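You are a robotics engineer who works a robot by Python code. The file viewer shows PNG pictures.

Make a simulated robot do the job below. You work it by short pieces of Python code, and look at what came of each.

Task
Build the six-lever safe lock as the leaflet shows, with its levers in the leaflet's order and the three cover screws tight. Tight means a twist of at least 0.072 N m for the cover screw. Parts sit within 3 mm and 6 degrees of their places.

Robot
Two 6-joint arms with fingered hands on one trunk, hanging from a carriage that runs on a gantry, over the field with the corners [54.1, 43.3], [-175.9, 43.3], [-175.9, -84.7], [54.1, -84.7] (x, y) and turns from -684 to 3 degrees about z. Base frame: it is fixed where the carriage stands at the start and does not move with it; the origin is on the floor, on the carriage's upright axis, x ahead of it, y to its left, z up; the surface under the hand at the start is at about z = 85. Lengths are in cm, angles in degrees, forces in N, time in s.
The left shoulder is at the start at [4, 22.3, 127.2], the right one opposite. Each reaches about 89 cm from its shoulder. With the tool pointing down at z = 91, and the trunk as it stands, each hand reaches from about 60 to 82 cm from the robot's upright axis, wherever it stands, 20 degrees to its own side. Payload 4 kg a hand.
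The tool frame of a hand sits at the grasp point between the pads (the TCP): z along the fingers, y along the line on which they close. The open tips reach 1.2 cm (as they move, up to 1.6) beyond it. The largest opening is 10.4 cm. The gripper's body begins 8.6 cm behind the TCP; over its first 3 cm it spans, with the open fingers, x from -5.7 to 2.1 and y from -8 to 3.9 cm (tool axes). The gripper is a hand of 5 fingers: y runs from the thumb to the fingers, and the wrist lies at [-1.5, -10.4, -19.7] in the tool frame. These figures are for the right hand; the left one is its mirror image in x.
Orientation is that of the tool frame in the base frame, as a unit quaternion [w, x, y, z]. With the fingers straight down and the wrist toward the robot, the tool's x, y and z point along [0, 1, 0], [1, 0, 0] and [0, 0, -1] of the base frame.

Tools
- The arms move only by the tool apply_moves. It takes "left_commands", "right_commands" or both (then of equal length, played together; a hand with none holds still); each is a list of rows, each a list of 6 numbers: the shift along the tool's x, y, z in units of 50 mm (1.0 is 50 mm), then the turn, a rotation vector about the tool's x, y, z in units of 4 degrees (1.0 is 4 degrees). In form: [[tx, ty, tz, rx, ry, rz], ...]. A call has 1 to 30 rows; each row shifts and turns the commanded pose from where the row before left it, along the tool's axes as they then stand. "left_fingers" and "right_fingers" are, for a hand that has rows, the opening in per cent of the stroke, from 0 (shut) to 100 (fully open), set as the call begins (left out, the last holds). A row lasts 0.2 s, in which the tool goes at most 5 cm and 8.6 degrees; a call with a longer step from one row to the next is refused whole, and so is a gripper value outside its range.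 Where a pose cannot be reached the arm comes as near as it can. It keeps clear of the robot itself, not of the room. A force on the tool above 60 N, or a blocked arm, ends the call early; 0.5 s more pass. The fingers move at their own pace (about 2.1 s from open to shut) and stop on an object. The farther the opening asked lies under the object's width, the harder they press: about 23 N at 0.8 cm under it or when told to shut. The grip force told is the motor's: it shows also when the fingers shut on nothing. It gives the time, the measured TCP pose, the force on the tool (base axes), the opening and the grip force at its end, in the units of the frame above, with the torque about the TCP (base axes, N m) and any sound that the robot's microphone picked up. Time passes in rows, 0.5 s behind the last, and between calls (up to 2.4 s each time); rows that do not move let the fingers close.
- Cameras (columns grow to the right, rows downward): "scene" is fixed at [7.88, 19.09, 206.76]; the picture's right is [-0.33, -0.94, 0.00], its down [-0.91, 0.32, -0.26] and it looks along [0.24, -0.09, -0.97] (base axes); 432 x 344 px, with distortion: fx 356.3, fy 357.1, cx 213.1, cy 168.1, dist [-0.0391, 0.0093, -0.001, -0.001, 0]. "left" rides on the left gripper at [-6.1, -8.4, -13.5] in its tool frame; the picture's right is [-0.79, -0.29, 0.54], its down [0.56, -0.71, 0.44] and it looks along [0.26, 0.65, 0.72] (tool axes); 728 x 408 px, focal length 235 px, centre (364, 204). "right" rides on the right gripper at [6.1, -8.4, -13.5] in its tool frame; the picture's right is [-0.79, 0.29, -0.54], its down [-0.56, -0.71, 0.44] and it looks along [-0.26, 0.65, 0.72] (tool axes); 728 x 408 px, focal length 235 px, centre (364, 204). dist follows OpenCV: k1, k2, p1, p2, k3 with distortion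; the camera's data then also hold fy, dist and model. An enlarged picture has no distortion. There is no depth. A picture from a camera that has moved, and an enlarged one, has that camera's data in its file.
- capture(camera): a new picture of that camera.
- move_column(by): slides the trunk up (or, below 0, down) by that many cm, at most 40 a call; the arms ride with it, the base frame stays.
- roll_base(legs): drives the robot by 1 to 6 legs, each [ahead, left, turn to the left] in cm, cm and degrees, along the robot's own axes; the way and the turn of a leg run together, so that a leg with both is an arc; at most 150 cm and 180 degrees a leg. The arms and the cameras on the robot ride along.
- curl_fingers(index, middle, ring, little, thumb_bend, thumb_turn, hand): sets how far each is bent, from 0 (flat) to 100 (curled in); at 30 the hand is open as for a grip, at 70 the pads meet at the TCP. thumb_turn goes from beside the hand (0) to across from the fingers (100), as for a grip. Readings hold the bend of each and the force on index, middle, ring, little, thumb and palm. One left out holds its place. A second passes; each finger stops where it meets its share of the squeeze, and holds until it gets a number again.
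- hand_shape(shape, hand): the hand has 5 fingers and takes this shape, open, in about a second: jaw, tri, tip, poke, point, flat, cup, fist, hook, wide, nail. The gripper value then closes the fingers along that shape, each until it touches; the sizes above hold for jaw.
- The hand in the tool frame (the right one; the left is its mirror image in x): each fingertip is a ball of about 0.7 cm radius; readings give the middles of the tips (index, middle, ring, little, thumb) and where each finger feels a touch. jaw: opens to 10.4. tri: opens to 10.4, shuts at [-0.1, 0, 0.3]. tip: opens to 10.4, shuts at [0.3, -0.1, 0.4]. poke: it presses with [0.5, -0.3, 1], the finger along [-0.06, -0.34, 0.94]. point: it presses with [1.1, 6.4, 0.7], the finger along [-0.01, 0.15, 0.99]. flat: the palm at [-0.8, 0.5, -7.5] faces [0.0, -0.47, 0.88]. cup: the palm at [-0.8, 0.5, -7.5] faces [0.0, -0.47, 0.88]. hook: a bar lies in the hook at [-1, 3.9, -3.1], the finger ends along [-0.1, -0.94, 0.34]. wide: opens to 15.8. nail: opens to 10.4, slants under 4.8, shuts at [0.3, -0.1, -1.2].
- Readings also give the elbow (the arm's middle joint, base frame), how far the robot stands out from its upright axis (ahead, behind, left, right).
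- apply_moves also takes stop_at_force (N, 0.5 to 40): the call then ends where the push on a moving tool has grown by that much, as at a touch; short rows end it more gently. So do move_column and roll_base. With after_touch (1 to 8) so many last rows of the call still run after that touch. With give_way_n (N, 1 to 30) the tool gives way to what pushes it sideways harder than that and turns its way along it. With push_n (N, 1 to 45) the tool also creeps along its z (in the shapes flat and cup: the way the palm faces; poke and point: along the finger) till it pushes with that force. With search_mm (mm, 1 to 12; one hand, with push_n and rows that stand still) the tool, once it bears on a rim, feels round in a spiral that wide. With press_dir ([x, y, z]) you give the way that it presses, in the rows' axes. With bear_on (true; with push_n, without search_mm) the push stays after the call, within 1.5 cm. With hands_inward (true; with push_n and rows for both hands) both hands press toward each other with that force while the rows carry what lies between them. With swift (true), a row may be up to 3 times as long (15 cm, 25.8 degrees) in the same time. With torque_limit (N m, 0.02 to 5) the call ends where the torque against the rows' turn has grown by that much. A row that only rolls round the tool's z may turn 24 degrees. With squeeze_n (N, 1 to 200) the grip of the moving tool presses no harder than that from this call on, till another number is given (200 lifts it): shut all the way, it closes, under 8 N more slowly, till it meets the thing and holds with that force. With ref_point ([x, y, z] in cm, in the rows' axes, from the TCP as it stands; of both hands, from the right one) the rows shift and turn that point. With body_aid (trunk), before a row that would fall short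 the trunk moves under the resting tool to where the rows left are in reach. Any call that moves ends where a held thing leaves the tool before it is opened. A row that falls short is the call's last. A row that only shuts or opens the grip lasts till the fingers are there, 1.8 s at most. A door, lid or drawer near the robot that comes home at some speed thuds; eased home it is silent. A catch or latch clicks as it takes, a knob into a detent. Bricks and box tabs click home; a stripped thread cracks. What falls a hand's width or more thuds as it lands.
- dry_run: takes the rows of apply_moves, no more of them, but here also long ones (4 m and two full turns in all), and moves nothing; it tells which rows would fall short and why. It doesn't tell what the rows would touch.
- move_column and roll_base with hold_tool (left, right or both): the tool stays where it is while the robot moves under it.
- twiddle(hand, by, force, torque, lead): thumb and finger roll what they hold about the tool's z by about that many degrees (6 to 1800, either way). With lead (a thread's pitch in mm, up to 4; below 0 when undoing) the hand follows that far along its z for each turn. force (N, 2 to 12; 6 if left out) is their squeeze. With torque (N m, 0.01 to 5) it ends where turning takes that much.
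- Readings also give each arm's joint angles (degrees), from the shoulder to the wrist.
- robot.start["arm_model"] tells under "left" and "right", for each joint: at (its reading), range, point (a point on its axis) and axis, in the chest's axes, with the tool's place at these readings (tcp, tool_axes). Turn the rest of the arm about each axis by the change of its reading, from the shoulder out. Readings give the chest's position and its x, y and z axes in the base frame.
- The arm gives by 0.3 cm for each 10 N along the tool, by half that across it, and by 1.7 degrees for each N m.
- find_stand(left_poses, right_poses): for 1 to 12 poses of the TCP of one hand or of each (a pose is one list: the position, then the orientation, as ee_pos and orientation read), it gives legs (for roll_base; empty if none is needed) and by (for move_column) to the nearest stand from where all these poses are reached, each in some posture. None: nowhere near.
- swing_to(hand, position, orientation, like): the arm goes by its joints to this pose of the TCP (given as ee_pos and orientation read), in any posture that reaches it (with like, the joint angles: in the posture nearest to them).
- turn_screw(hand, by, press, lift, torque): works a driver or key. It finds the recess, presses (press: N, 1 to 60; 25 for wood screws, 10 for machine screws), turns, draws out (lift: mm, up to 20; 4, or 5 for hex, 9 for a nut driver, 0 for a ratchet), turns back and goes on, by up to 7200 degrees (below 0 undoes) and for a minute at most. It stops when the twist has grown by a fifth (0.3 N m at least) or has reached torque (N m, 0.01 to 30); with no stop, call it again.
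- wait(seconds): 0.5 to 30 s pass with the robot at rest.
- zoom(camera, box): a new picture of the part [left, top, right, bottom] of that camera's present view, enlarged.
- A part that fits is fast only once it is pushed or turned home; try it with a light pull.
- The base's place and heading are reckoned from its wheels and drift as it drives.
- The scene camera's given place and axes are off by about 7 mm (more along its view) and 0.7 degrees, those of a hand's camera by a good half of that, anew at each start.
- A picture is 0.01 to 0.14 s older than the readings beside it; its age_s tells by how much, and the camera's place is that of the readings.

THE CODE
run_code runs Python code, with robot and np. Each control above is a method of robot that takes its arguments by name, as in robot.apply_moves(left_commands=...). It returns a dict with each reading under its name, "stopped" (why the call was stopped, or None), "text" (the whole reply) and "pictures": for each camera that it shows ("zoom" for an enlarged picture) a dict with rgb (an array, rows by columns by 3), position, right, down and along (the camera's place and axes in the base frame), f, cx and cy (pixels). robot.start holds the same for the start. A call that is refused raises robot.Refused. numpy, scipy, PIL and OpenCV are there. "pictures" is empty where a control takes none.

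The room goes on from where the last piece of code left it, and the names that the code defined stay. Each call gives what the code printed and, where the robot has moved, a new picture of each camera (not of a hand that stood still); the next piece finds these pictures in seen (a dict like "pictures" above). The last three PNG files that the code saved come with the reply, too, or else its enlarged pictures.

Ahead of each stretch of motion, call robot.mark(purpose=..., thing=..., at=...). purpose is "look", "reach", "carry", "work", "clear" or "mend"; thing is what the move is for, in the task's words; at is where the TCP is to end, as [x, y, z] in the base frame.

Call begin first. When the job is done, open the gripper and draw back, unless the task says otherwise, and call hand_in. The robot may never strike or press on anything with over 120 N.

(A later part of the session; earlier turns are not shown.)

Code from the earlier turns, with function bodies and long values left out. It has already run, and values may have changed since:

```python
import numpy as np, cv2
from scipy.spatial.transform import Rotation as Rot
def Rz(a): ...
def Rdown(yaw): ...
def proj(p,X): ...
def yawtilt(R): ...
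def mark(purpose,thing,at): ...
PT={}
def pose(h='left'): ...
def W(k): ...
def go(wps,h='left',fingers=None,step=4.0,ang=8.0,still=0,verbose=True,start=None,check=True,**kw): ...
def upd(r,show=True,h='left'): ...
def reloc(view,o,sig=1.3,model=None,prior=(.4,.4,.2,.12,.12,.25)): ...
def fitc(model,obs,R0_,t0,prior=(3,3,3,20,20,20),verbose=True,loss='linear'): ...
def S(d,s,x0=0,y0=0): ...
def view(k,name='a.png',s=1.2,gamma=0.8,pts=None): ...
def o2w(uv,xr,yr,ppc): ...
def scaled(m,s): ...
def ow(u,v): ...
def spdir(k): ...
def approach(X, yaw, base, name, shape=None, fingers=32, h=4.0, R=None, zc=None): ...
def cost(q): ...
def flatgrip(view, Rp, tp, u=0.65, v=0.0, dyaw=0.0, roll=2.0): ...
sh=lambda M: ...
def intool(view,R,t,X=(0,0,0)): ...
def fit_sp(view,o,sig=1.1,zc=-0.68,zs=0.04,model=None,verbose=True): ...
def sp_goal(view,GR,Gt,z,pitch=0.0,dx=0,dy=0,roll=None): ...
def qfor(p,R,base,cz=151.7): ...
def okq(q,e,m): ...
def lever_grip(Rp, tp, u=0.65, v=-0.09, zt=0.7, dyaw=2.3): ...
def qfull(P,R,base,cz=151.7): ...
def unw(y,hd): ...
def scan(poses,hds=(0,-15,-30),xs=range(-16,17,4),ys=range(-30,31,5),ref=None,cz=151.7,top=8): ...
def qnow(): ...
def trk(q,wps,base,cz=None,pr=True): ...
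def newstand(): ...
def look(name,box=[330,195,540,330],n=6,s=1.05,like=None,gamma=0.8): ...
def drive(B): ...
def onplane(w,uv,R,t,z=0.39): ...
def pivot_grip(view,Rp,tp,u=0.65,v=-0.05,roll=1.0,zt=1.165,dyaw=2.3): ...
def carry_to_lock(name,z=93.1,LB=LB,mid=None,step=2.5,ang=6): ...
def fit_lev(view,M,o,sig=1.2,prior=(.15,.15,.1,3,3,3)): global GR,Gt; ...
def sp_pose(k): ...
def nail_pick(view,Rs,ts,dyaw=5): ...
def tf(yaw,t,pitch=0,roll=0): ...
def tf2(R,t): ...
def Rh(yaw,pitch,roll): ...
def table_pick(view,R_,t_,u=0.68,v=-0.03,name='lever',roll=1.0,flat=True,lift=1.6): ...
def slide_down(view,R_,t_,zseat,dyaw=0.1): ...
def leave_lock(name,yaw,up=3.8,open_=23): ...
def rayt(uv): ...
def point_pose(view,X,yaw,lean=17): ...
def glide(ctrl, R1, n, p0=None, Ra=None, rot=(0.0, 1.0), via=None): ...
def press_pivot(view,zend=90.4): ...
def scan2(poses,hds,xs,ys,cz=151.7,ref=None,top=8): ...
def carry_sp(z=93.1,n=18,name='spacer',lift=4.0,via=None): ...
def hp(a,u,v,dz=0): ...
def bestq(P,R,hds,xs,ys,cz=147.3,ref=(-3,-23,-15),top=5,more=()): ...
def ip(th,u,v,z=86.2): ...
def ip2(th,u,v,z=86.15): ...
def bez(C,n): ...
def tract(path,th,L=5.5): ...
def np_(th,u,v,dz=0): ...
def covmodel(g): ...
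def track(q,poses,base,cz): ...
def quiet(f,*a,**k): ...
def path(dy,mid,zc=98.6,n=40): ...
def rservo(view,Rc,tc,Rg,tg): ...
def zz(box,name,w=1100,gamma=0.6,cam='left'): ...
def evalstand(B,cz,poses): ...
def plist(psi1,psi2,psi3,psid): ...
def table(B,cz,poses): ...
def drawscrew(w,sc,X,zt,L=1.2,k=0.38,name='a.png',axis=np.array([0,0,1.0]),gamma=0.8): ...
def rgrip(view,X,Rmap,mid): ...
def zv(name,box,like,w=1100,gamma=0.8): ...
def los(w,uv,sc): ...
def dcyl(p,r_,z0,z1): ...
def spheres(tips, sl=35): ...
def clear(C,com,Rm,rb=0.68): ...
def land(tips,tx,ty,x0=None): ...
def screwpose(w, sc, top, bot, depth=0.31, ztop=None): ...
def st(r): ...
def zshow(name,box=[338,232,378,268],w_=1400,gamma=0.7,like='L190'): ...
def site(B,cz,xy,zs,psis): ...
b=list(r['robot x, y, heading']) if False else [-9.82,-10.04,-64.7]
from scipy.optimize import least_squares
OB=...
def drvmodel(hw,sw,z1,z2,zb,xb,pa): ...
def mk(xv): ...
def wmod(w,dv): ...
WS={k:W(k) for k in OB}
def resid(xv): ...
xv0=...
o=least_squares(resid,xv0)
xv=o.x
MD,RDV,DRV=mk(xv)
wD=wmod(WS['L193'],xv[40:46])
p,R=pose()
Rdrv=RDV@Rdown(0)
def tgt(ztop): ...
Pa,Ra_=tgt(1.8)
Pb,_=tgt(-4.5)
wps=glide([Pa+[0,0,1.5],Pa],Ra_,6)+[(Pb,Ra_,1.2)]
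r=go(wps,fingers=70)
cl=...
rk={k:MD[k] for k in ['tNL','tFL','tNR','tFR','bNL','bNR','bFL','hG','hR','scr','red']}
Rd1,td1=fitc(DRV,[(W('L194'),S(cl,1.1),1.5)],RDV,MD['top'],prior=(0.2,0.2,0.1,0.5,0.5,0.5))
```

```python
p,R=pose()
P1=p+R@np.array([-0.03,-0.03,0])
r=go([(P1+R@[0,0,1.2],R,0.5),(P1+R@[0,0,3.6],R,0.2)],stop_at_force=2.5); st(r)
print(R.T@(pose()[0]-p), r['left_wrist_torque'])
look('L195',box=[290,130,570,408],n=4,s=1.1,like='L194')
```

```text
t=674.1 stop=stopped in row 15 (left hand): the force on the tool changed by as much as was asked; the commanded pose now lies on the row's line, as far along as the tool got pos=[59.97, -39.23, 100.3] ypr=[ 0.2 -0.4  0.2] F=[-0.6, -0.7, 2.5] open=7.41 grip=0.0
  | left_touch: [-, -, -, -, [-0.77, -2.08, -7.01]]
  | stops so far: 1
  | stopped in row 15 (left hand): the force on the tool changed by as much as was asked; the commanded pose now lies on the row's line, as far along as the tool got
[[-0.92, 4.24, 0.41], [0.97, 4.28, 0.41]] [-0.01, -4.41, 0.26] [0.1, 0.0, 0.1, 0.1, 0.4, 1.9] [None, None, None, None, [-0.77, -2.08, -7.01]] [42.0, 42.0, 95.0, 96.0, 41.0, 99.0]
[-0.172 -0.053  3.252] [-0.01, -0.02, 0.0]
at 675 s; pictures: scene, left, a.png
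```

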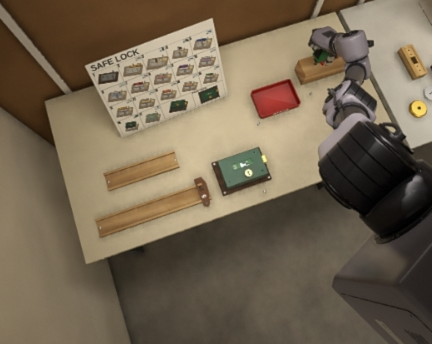

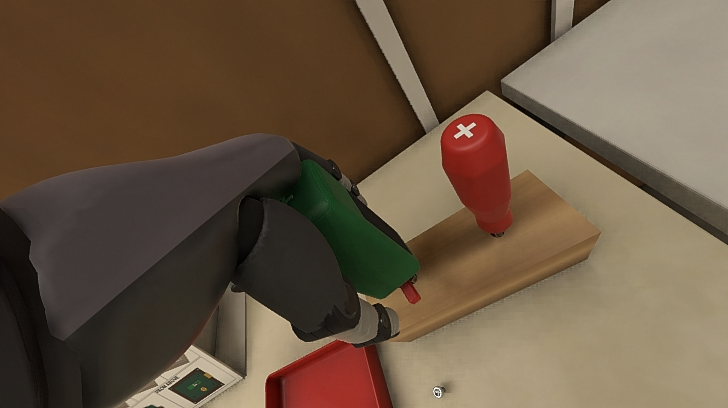

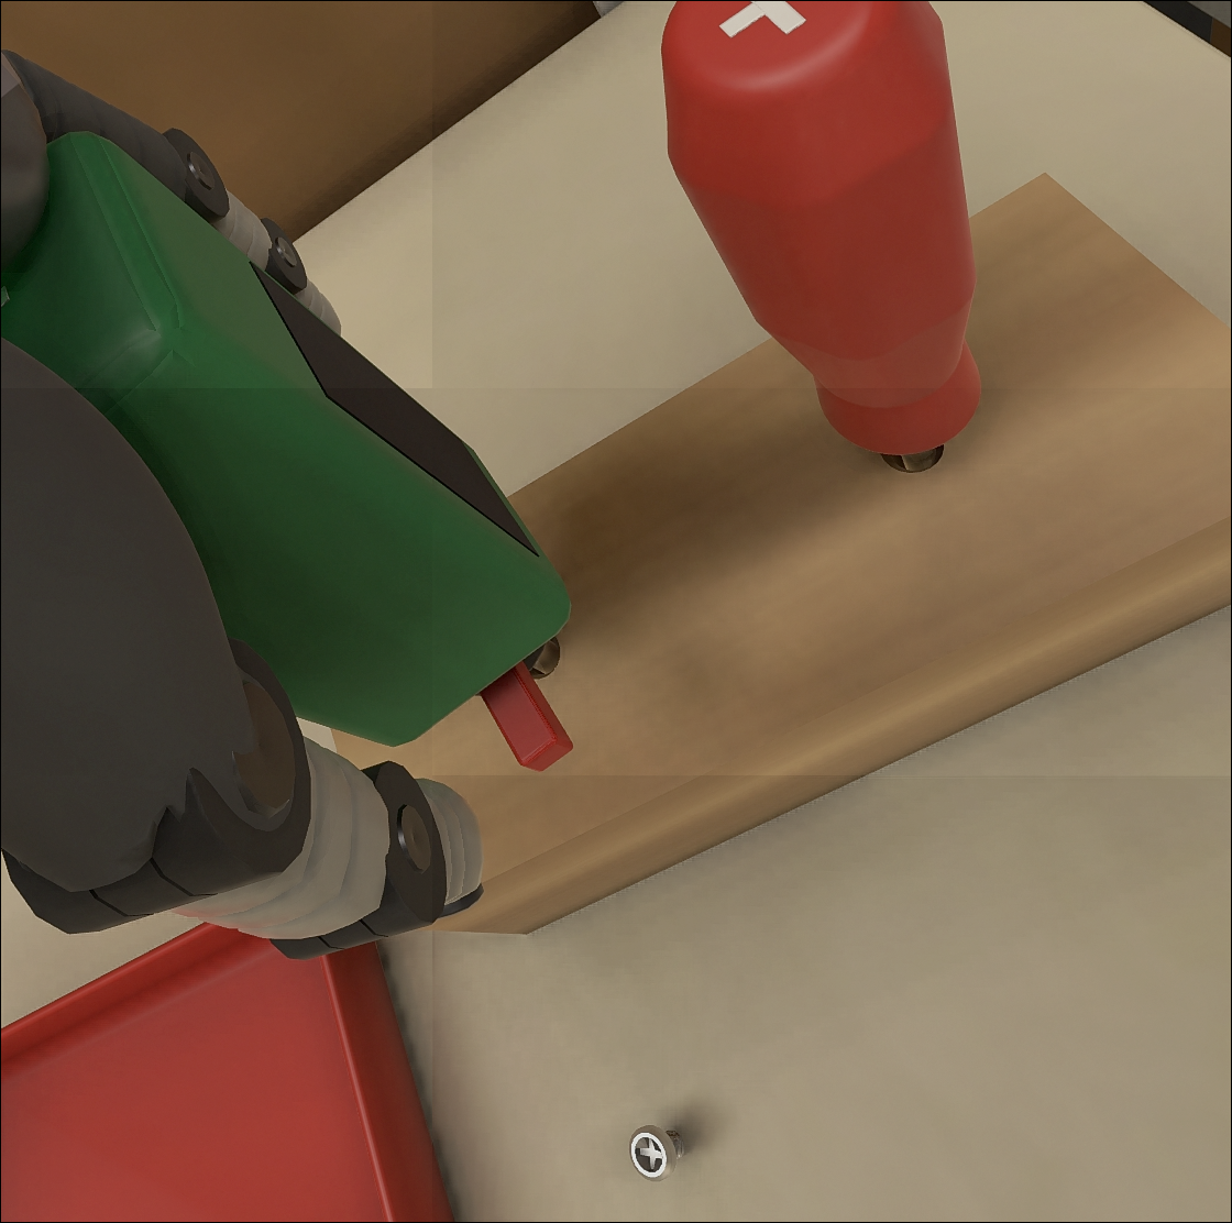

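```python
p,R=pose()
r=go([(p+R@[0,0,-0.3],R,0.3)],fingers=0,squeeze_n=200,still=11); st(r); print(r['left_wrist_torque'],r['left_fingertips'])
look('L196',box=[290,130,570,408],n=4,s=1.1,like='L194')
```

```text
t=680.4 stop=None pos=[60.07, -39.01, 100.63] ypr=[-0.  -1.1  0.6] F=[1.43, 0.04, -1.06] open=3.18 grip=23.4
  | left_touch: [[-0.92, 2.23, 0.43], [0.95, 1.62, 0.61], -, -, [0.21, -2.47, 0.28]]
  | stops so far: 1
[[-0.79, 2.68, 0.39], [1.03, 2.01, 0.61]] [-0.07, -3.08, 0.23] [4.5, 21.3, 0.0, 0.1, 21.1, 0.0] [[-0.92, 2.23, 0.43], [0.95, 1.62, 0.61], None, None, [0.21, -2.47, 0.28]] [55.0, 59.0, 100.0, 100.0, 57.0, 100.0]
[0.08, -0.38, 0.02] [[-0.79, 2.68, 0.39], [1.03, 2.01, 0.61], [2.74, -0.63, -6.37], [4.22, -0.83, -6.91], [-0.07, -3.08, 0.23]]
at 680 s; pictures: scene, left, a.png
```

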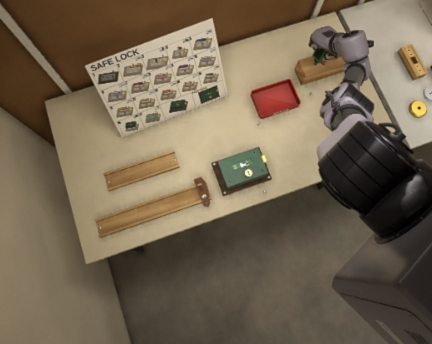

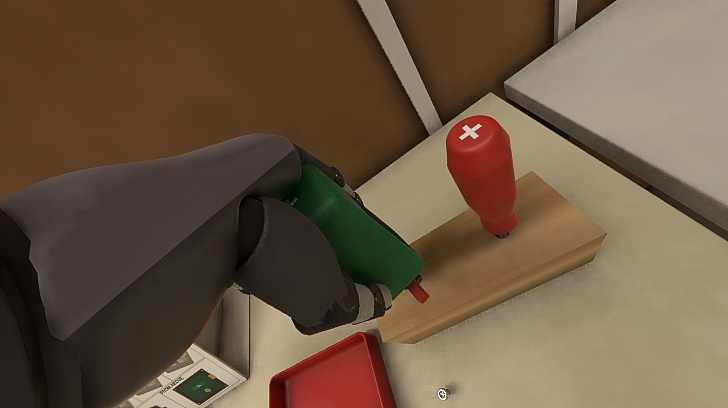

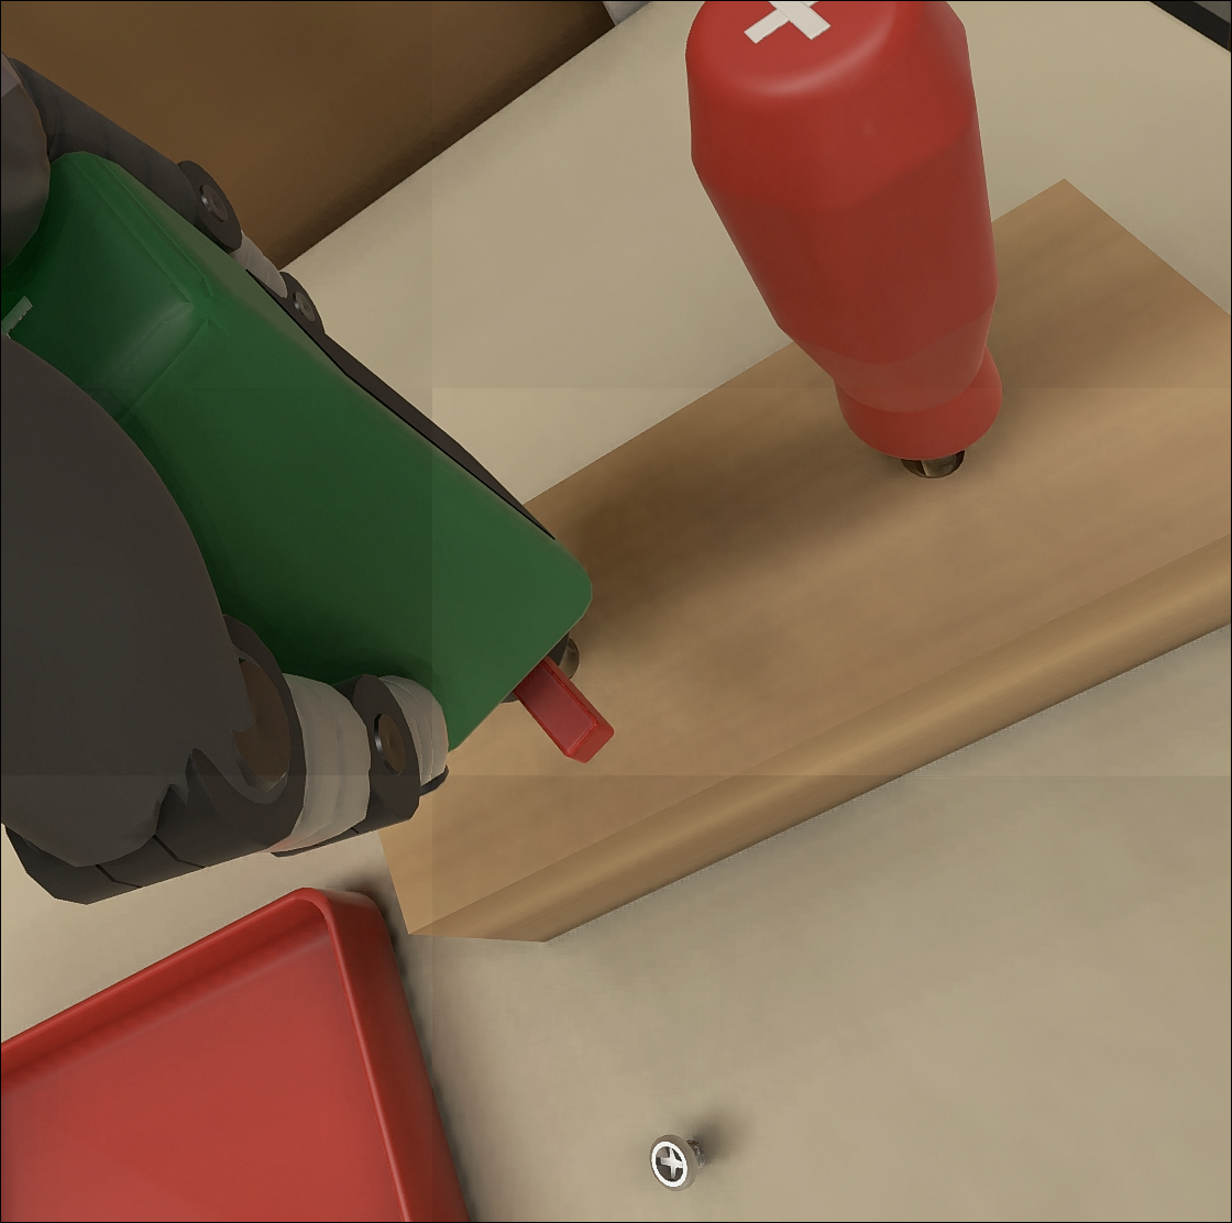

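```python
hw,zb,xb=2.09,11.81,2.97
z=zz([380,240,450,320],'b.png',gamma=0.6)
cl={'m_tf':(245,267),'m_tn':(342,373),'m_bn':(555,539),'bar':(596,744),'p-y':(30,302)}
reloc('L196',S({'rktFR':(1064,179),'rktNL':(408,934),'rkbNL':(545,942),'rkscr':(669,1164),'rkhR':(932,461)},1.1),prior=(0.5,0.5,0.2,0.25,0.25,0.4))
Rd2,td2=fitc(DRV,[(W('L196'),S(cl,1.1),2.0)],Rz(20)@RDV,td1,prior=(0.5,0.5,0.1,2,2,20))
print(intool('L196',Rd2,td2))
view('L196',s=1.1,pts=[Rd2@DRV[k]+td2 for k in DRV])
```

```text
reloc L196 [-0.194 -0.022  0.15   0.257  0.168  0.152] px [3.  1.3 0.2 0.1 4. ]
t [ 59.881 -39.761 107.941] ypr [18.464  0.25   0.739] rms 1.45 max 3.2 sd [0.08 0.05 0.06 0.32 0.35 0.72]
(array([-0.613,  0.017, -7.295]), array([[ 0.312,  0.95 ,  0.002],
       [ 0.95 , -0.312,  0.024],
       [ 0.024, -0.005, -1.   ]]))
at 680 s; pictures: b.png, a.png
```

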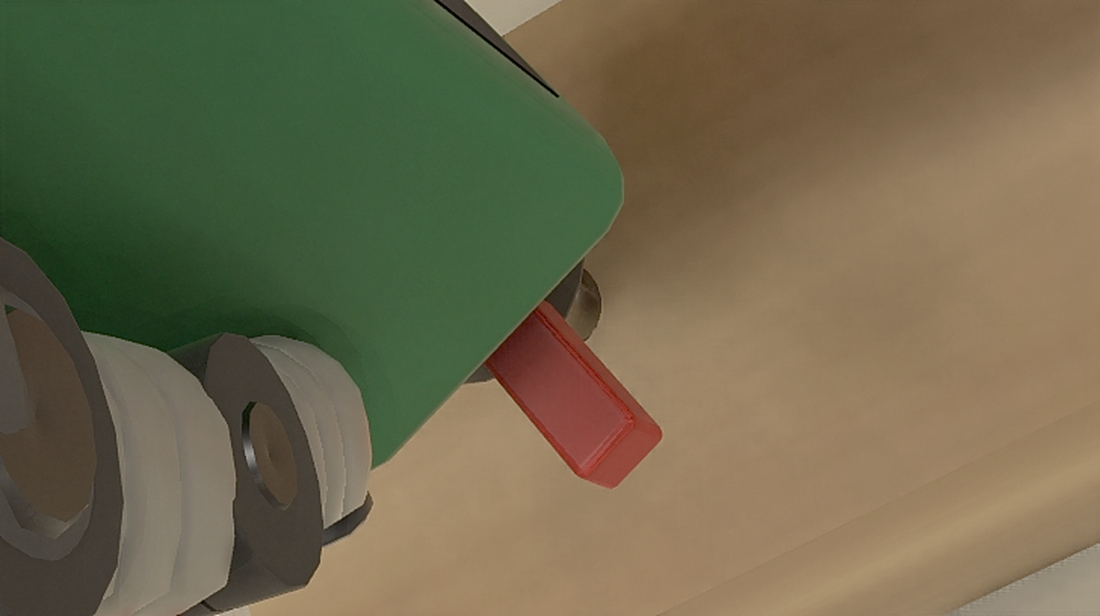

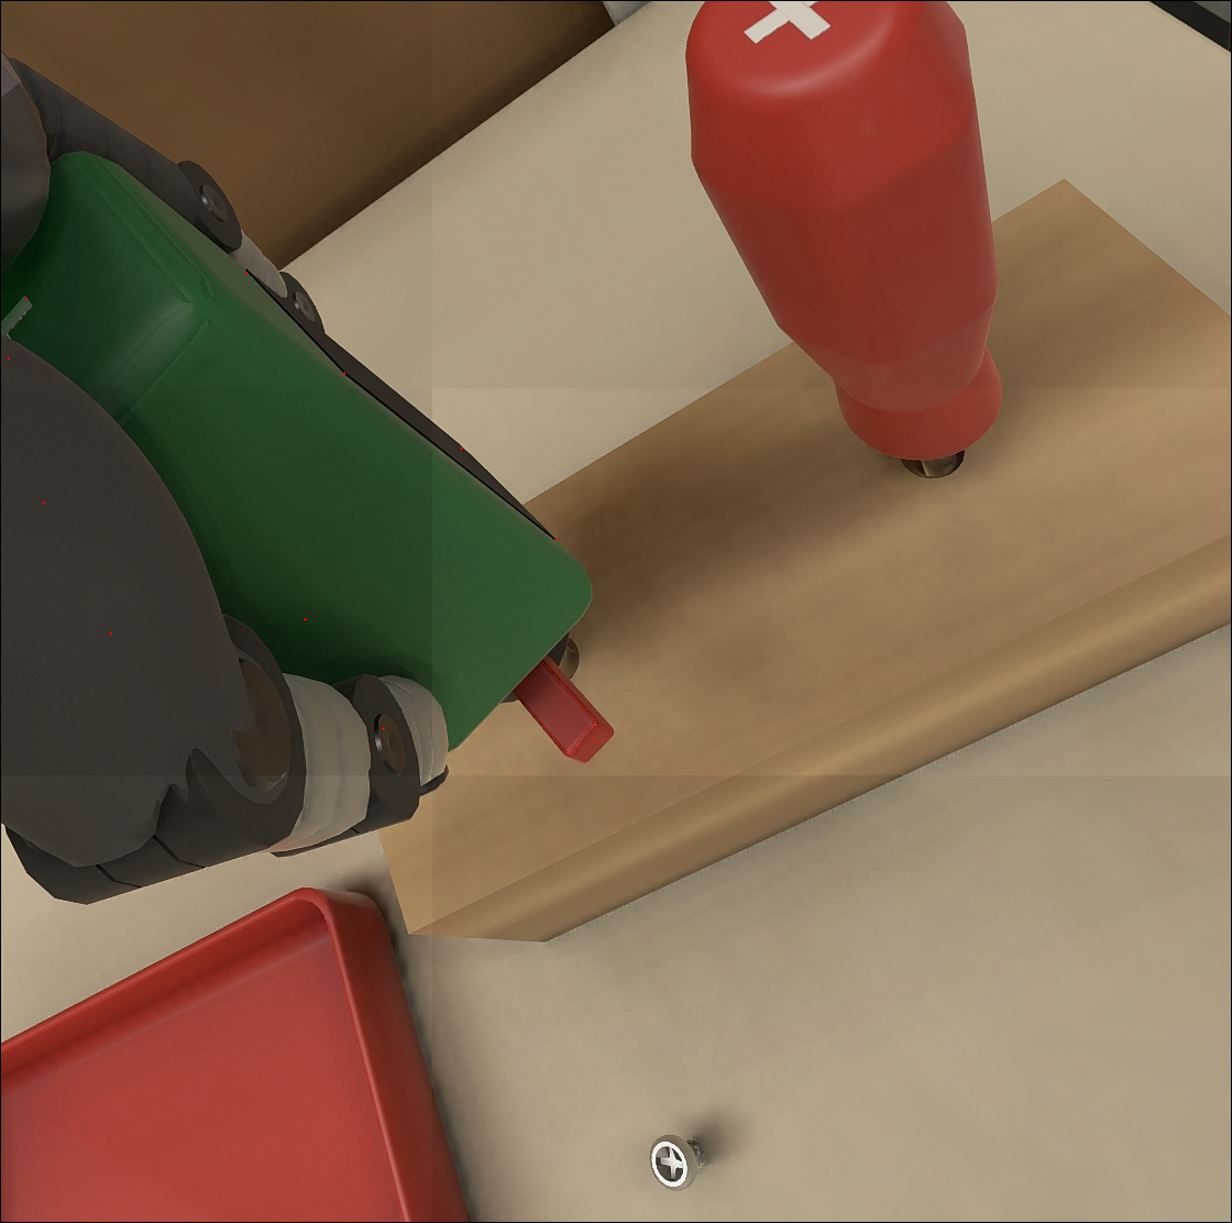

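```python
p,R=pose()
mark('mend','electric driver',p+[0,0,1.0])
w=W('L196'); ctr=td2-Rd2[:,2]*7.3
Pn,Rn=rgrip('L196',np.array([59.8,-39.55,107.95]),Rdown(18.4),(0.0,-0.07,-6.3)); print(Pn-p,yawtilt(Rn))
r=go([(p+[0,0,0.05],R,0.1),(p+[0,0,0.3],R,0.25),(Pn,Rn,0.3)],fingers=58,ang=5,still=1); st(r); print(r['left_wrist_torque'])
look('L197',box=[290,130,570,408],n=4,s=1.1,like='L194')
```

```text
[-0.116 -0.472  0.997] [18.248 -0.079 -0.297]
t=683.6 stop=None pos=[59.61, -39.64, 101.61] ypr=[18.3  0.6 -0.6] F=[0.4, 0.7, 0.1] open=6.01 grip=0.1
  | stops so far: 1
[[-0.92, 3.62, 0.35], [0.96, 3.8, 0.39]] [-0.03, -3.83, 0.34] [0.1, 0.1, 0.0, 0.0, 0.0, 0.1] None [47.0, 47.0, 95.0, 96.0, 47.0, 99.0]
[0.0, 0.02, 0.0]
at 684 s; pictures: scene, left, a.png
```

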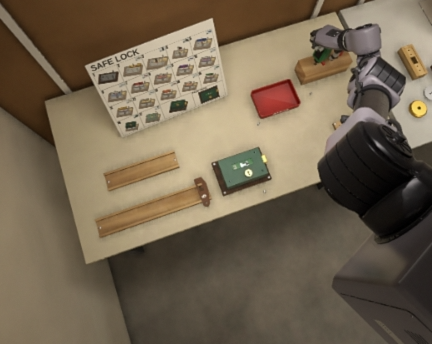

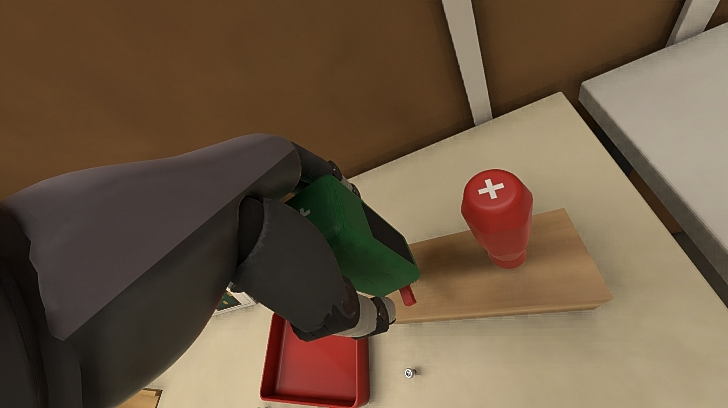

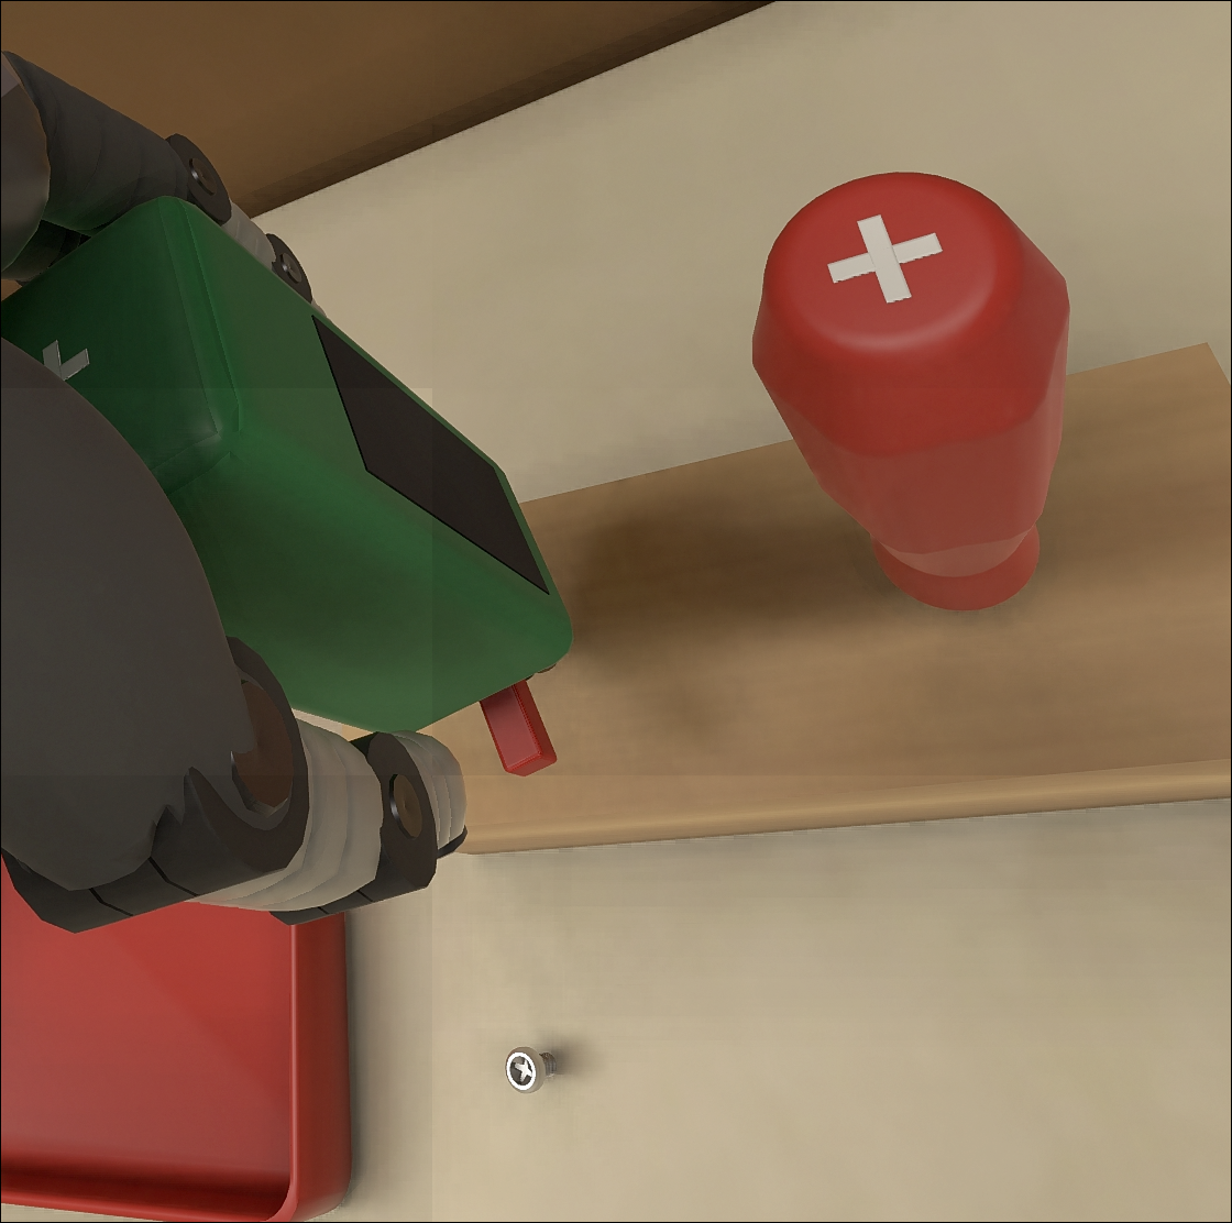

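```python
cl={'m_tf':(312,315),'m_tn':(366,470),'m_bn':(549,595),'m_bf':(495,468),'bar':(534,764),'p-y':(87,355),'p+x':(50,344)}
Rd3,td3=fitc(DRV,[(W('L197'),S(cl,1.1),1.5)],Rd2,td2,prior=(0.7,0.7,0.15,2,2,20))
t_in,R_in=intool('L197',Rd3,td3); print(t_in,R_in)
for zz_ in (0,13.5): print(zz_, t_in-R_in[:,2]*(zz_-t_in[2]))
```

```text
t [ 59.638 -39.728 107.876] ypr [16.335 -0.442  0.888] rms 0.89 max 1.9 sd [0.04 0.05 0.05 0.23 0.18 0.4 ]
[-0.421  0.116 -6.245] [[-0.034  0.999 -0.022]
 [ 0.999  0.033 -0.021]
 [-0.02  -0.023 -1.   ]]
0 [-0.282  0.247 -0.003]
13.5 [ 0.018  0.531 13.491]
at 684 s; pictures: none, as the robot has not moved
```

```python
Pn,Rn=rgrip('L197',td3,Rd3@Rdown(0),(0.0,-0.07,-6.25)); print(Pn-pose()[0],yawtilt(Rn))
r=go([(Pn,Rn,0.2)],ang=1.5)
r=go([(pose()[0],pose()[1])],fingers=0,squeeze_n=200,still=10); st(r); print(r['left_wrist_torque'],r['left_fingertips'])
look('L198',box=[290,130,570,408],n=4,s=1.1,like='L194')
```

```text
[ 0.39  -0.17  -0.002] [16.377 -0.546  0.876]
Traceback (most recent call last):
  File "code421", line 2, in <module>
    r=go([(Pn,Rn,0.2)],ang=1.5)
Stop: left hand would fall short: row 1, 3 (row 1: joint 3 at its end (1 is at the shoulder); short by 0.3 cm and 1.0 degrees; another posture of the arm reaches the last pose; with body_aid the robot looks for a place from which the rows are in reach)
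left fingertips at the last pose, as now bent (base frame): [[64.0, -39.6, 101.2], [63.6, -37.8, 101.2], [58.8, -37.6, 107.1], [58.0, -36.2, 107.8], [56.6, -40.9, 101.2]]
at 684 s; pictures: scene
```

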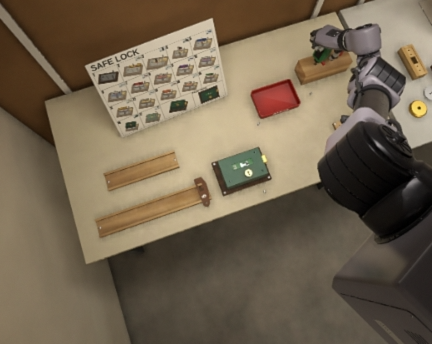

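```python
print(qnow()); 
for cz in (160.9,159,158,157): print(cz,table(b,cz,[(Pn,Rn)]))
r=upd(robot.move_column(by=-3,hold_tool='left')); st(r); print(r['left_joint angles'],r['chest position'])
look('L198',box=[290,130,570,408],n=4,s=1.1,like='L194')
```

```text
[ 46.2  11.8   3.1 -38.5 -46.4 101.8]
160.9  [--]
159  [18 J2=11 J4=20 J6=-55]
158  [24 J2=11 J4=26 J6=-58]
157  [29 J2=12 J4=31 J6=-61]
t=684.1 stop=None pos=[59.62, -39.62, 101.61] ypr=[18.3  0.6 -0.5] F=[0.0, -0.1, 0.7] open=6.01 grip=0.1
  | left hand out of reach, approached as far as the arm can: row 1
  | stops so far: 1
[[-0.92, 3.62, 0.35], [0.96, 3.8, 0.39]] [-0.03, -3.83, 0.34] [0.0, 0.1, 0.1, 0.0, 0.0, 0.0] None [47.0, 47.0, 95.0, 96.0, 47.0, 99.0]
[46.2, 11.8, 0.0, 3.1, -38.4, -46.4, 101.7] [-9.71, -10.17, 160.93]
at 684 s; pictures: scene, a.png
```

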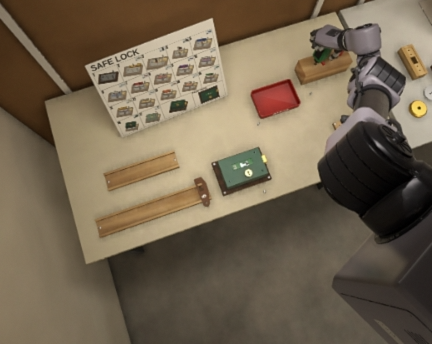

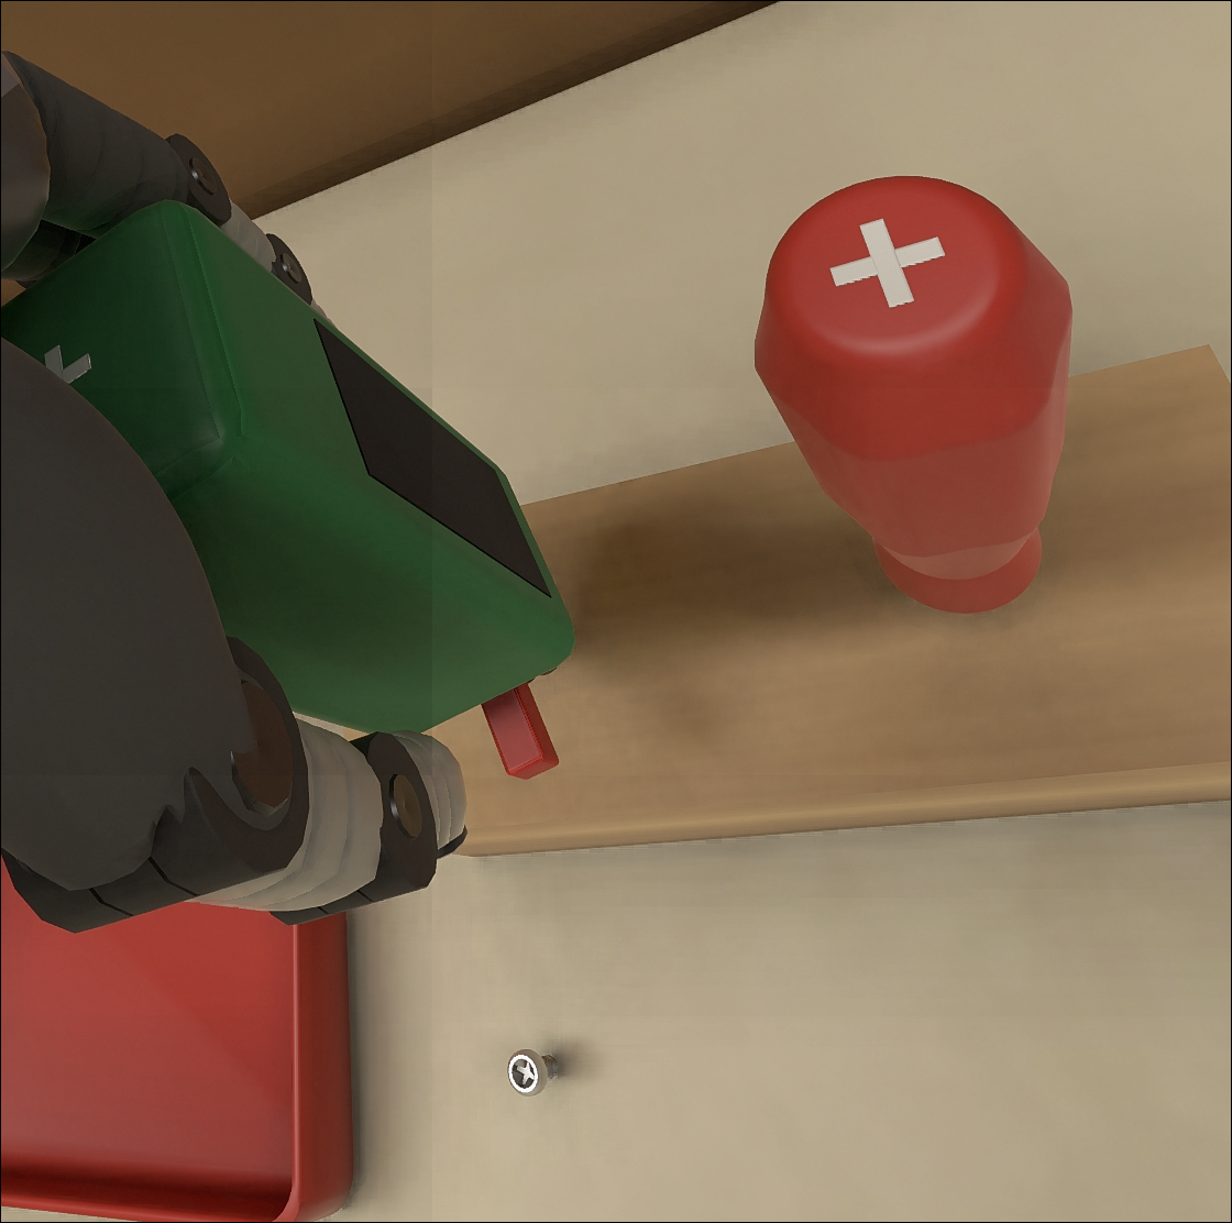

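```python
r=go([(Pn+[0,0,1.2],Rn,0.4)],ang=1.5)
r=upd(robot.move_column(by=-1.2)); print(r['left_joint angles'],r['chest position'])
look('L199',box=[290,130,570,408],n=4,s=1.1,like='L194')
```

```text
t=685.4 stop=None pos=[59.9, -39.81, 102.99] ypr=[16.5 -0.5  0.5] F=[-0.2, 1.1, -0.6] open=6.01 grip=0.0
  | left_touch: [-, -, [2.03, -0.18, -3.79], -, -]
  | stops so far: 1
t=686.3 stop=None pos=[59.97, -39.63, 101.68] ypr=[16.5 -0.5  0.5] F=[0.3, 1.6, 1.3] open=6.01 grip=0.0
  | left_touch: [-, -, [2.02, -0.38, -3.89], -, -]
  | stops so far: 1
[40.4, 11.7, 0.0, 17.0, -34.9, -53.0, 94.5] [-9.79, -10.22, 159.86]
at 686 s; pictures: scene, right, a.png
```

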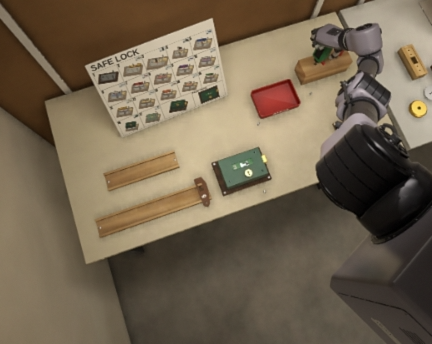

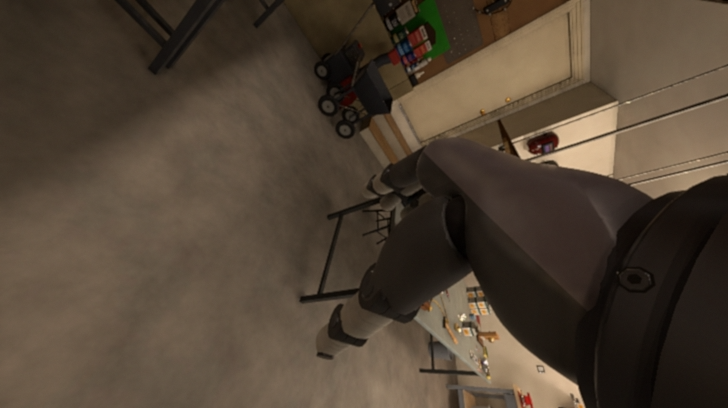

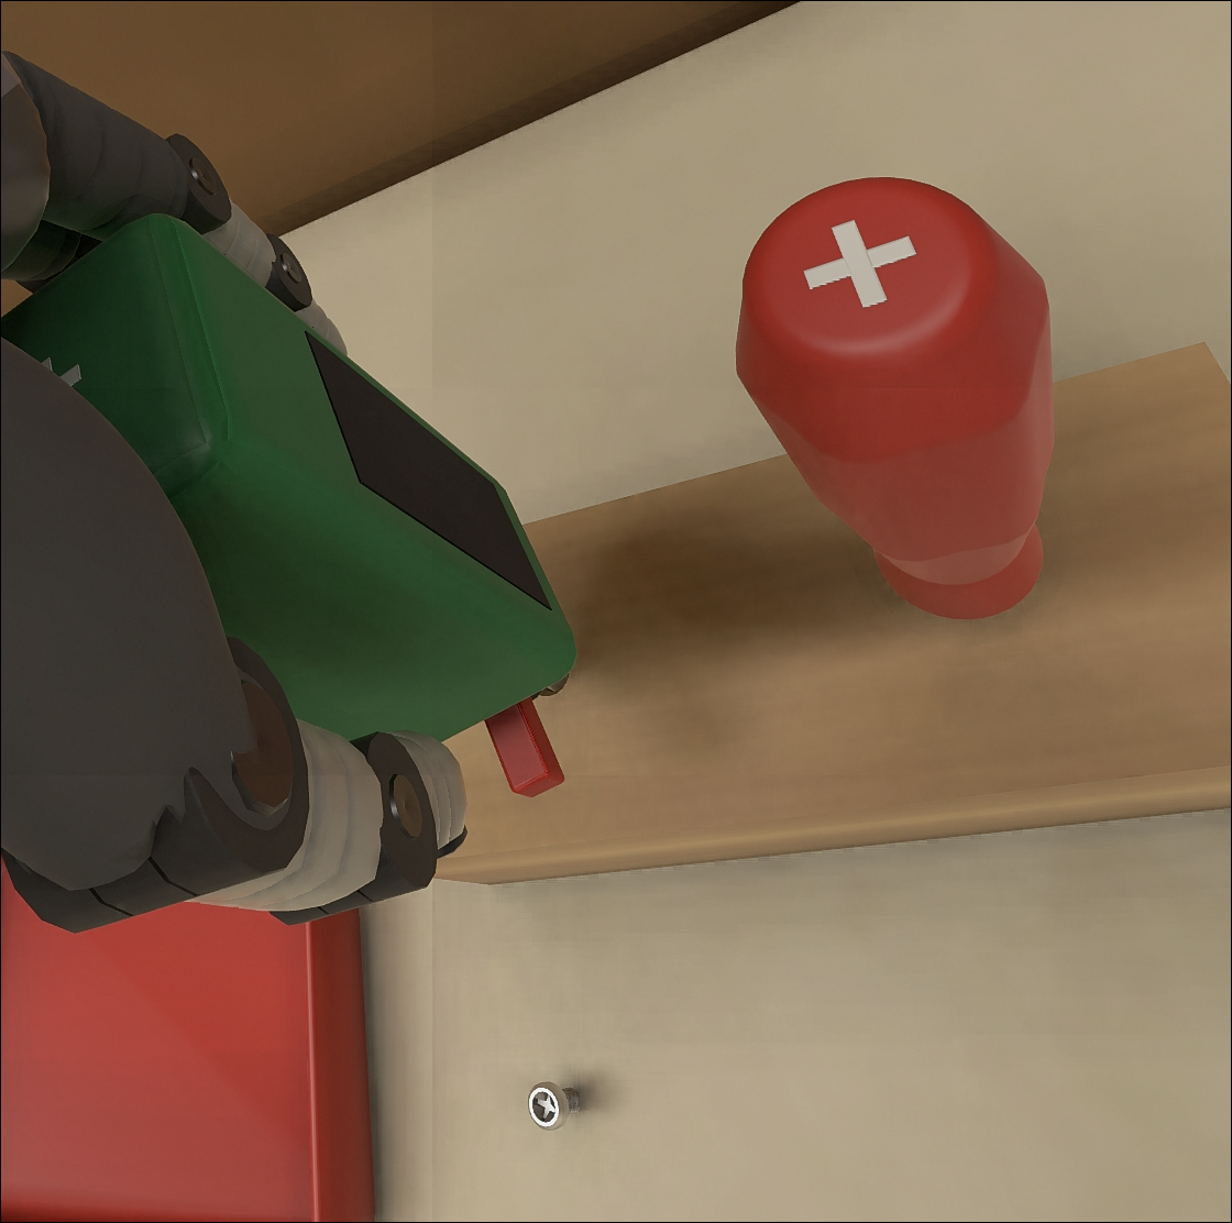

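```python
cl={'m_tf':(305,331),'m_tn':(360,482),'m_bn':(552,610),'m_bf':(497,485),'bar':(543,785),'p-y':(79,372)}
Rd3,td3=fitc(DRV,[(W('L199'),S(cl,1.1),1.5)],Rd3,td3,prior=(0.7,0.7,0.15,2,2,20))
t_in,R_in=intool('L199',Rd3,td3); print(t_in,R_in)
for zz_ in (0,13.5): print(zz_, t_in-R_in[:,2]*(zz_-t_in[2]))
p,R=pose()
r=go([(p+R@[0.05,0,0],R)],fingers=0,squeeze_n=200,still=10); st(r); print(r['left_wrist_torque'],r['left_fingertips'])
look('L200',box=[290,130,570,408],n=4,s=1.1,like='L194')
```

```text
t [ 59.646 -39.788 107.877] ypr [15.903 -0.18   1.204] rms 1.00 max 1.7 sd [0.05 0.05 0.06 0.24 0.2  0.42]
[-0.206  0.046 -6.174] [[-0.006  1.    -0.01 ]
 [ 1.     0.006  0.005]
 [ 0.005 -0.01  -1.   ]]
0 [-0.142  0.015 -0.   ]
13.5 [-0.002 -0.052 13.499]
t=689.8 stop=None pos=[59.98, -39.63, 101.66] ypr=[16.5 -0.6  0.3] F=[0.66, 1.74, 0.59] open=3.64 grip=16.2
  | left_touch: [[-0.75, 2.14, 0.4], [1.0, 2.09, 0.42], [2.0, -0.58, -4.73], -, [0.06, -2.11, 0.28]]
  | stops so far: 1
[[-0.8, 2.64, 0.41], [1.04, 2.56, 0.45]] [0.06, -2.62, 0.3] [7.5, 7.4, 1.5, 0.0, 14.2, 0.0] [[-0.75, 2.14, 0.4], [1.0, 2.09, 0.42], [2.0, -0.58, -4.73], None, [0.06, -2.11, 0.28]] [56.0, 56.0, 100.0, 100.0, 57.0, 100.0]
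[-0.08, -0.03, 0.01] [[-0.8, 2.64, 0.41], [1.04, 2.56, 0.45], [2.72, -0.37, -6.44], [4.34, -0.73, -7.09], [0.06, -2.62, 0.3]]
at 690 s; pictures: scene, left, a.png
```

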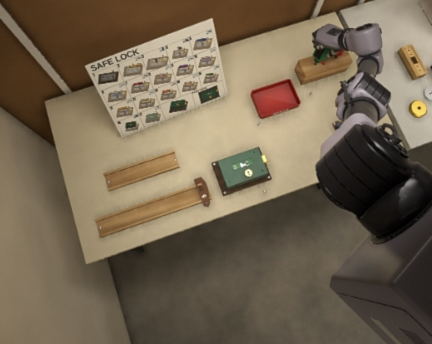

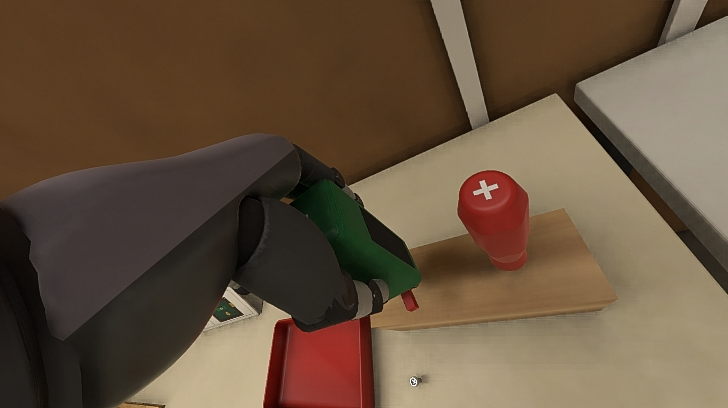

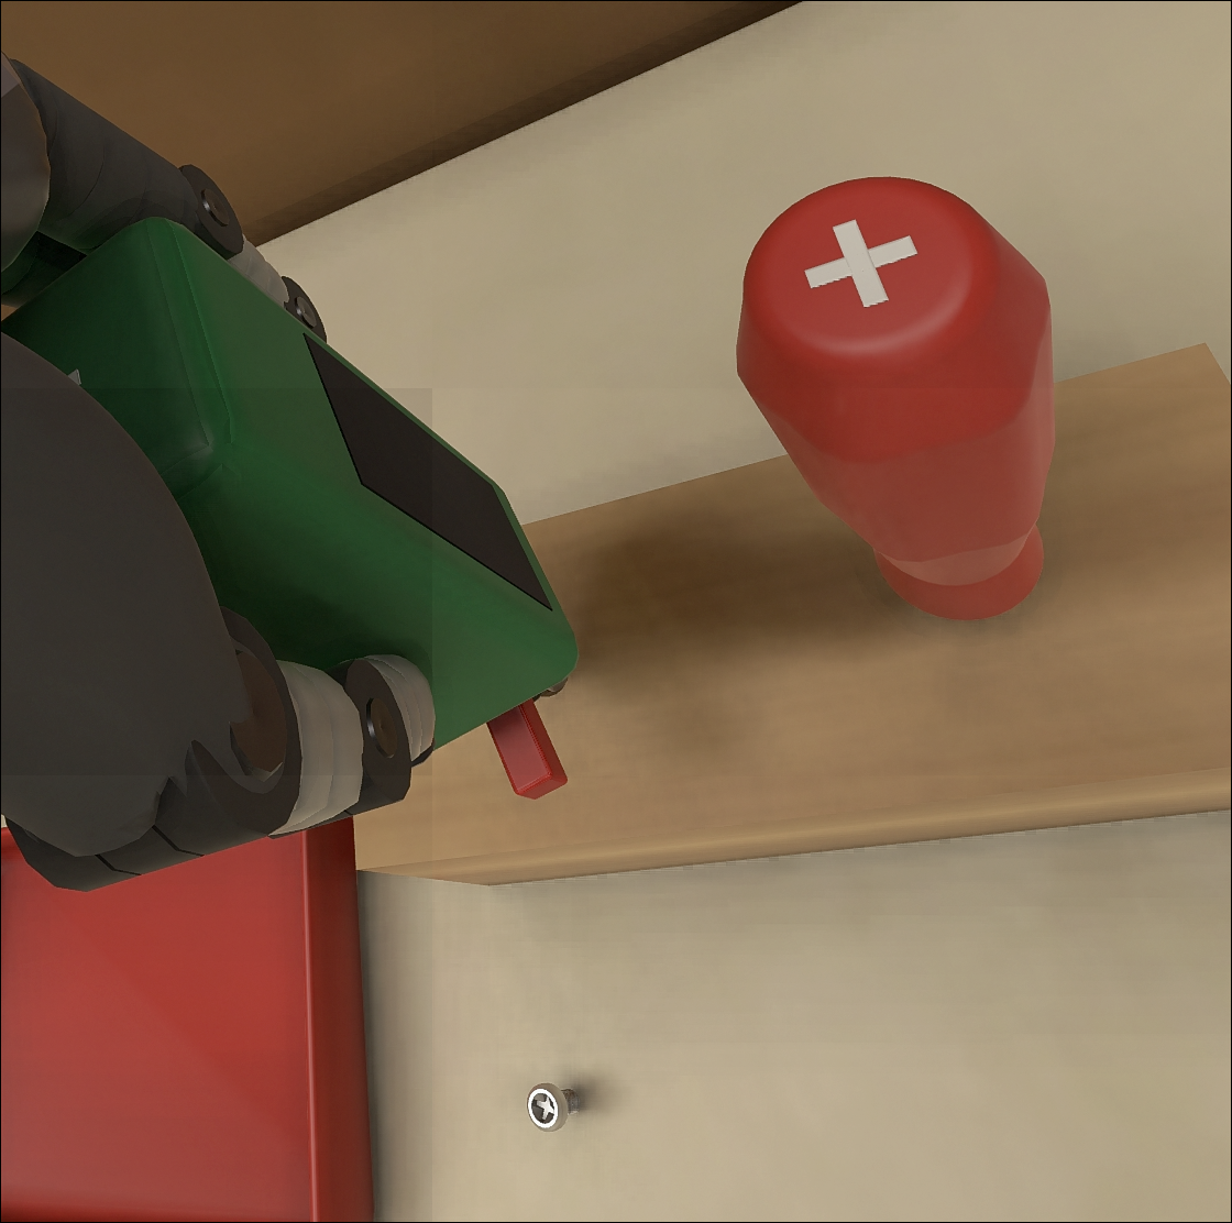

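```python
p,R=pose(); PRACK,RRACK=p.copy(),R.copy()
mark('carry','electric driver',p+[0,0,7.6])
r=go([(p+[0,0,0.2],R,0.1),(p+[0,0,1.0],R,0.4),(p+[0,0,7.0],R,0.8),(p+[0,0,7.6],R,0.4)],still=1); st(r); print(r['left_wrist_torque'])
look('L201',box=[290,150,530,390],n=4,s=1.25,like='L194')
```

```text
t=693.0 stop=None pos=[60.0, -39.8, 109.38] ypr=[16.5 -0.6  0.6] F=[-0.1, -0.4, -3.0] open=3.39 grip=23.0
  | left_touch: [[-0.79, 2.08, 0.38], [0.99, 2.08, 0.42], -, -, [0.09, -2.06, 0.32]]
  | stops so far: 1
[[-0.8, 2.64, 0.41], [1.04, 2.56, 0.45]] [0.05, -2.5, 0.29] [10.3, 10.5, 0.1, 0.0, 20.9, 0.0] [[-0.79, 2.08, 0.38], [0.99, 2.08, 0.42], None, None, [0.09, -2.06, 0.32]] [56.0, 56.0, 100.0, 100.0, 57.0, 100.0]
[0.01, 0.02, 0.01]
at 693 s; pictures: scene, left, a.png
```

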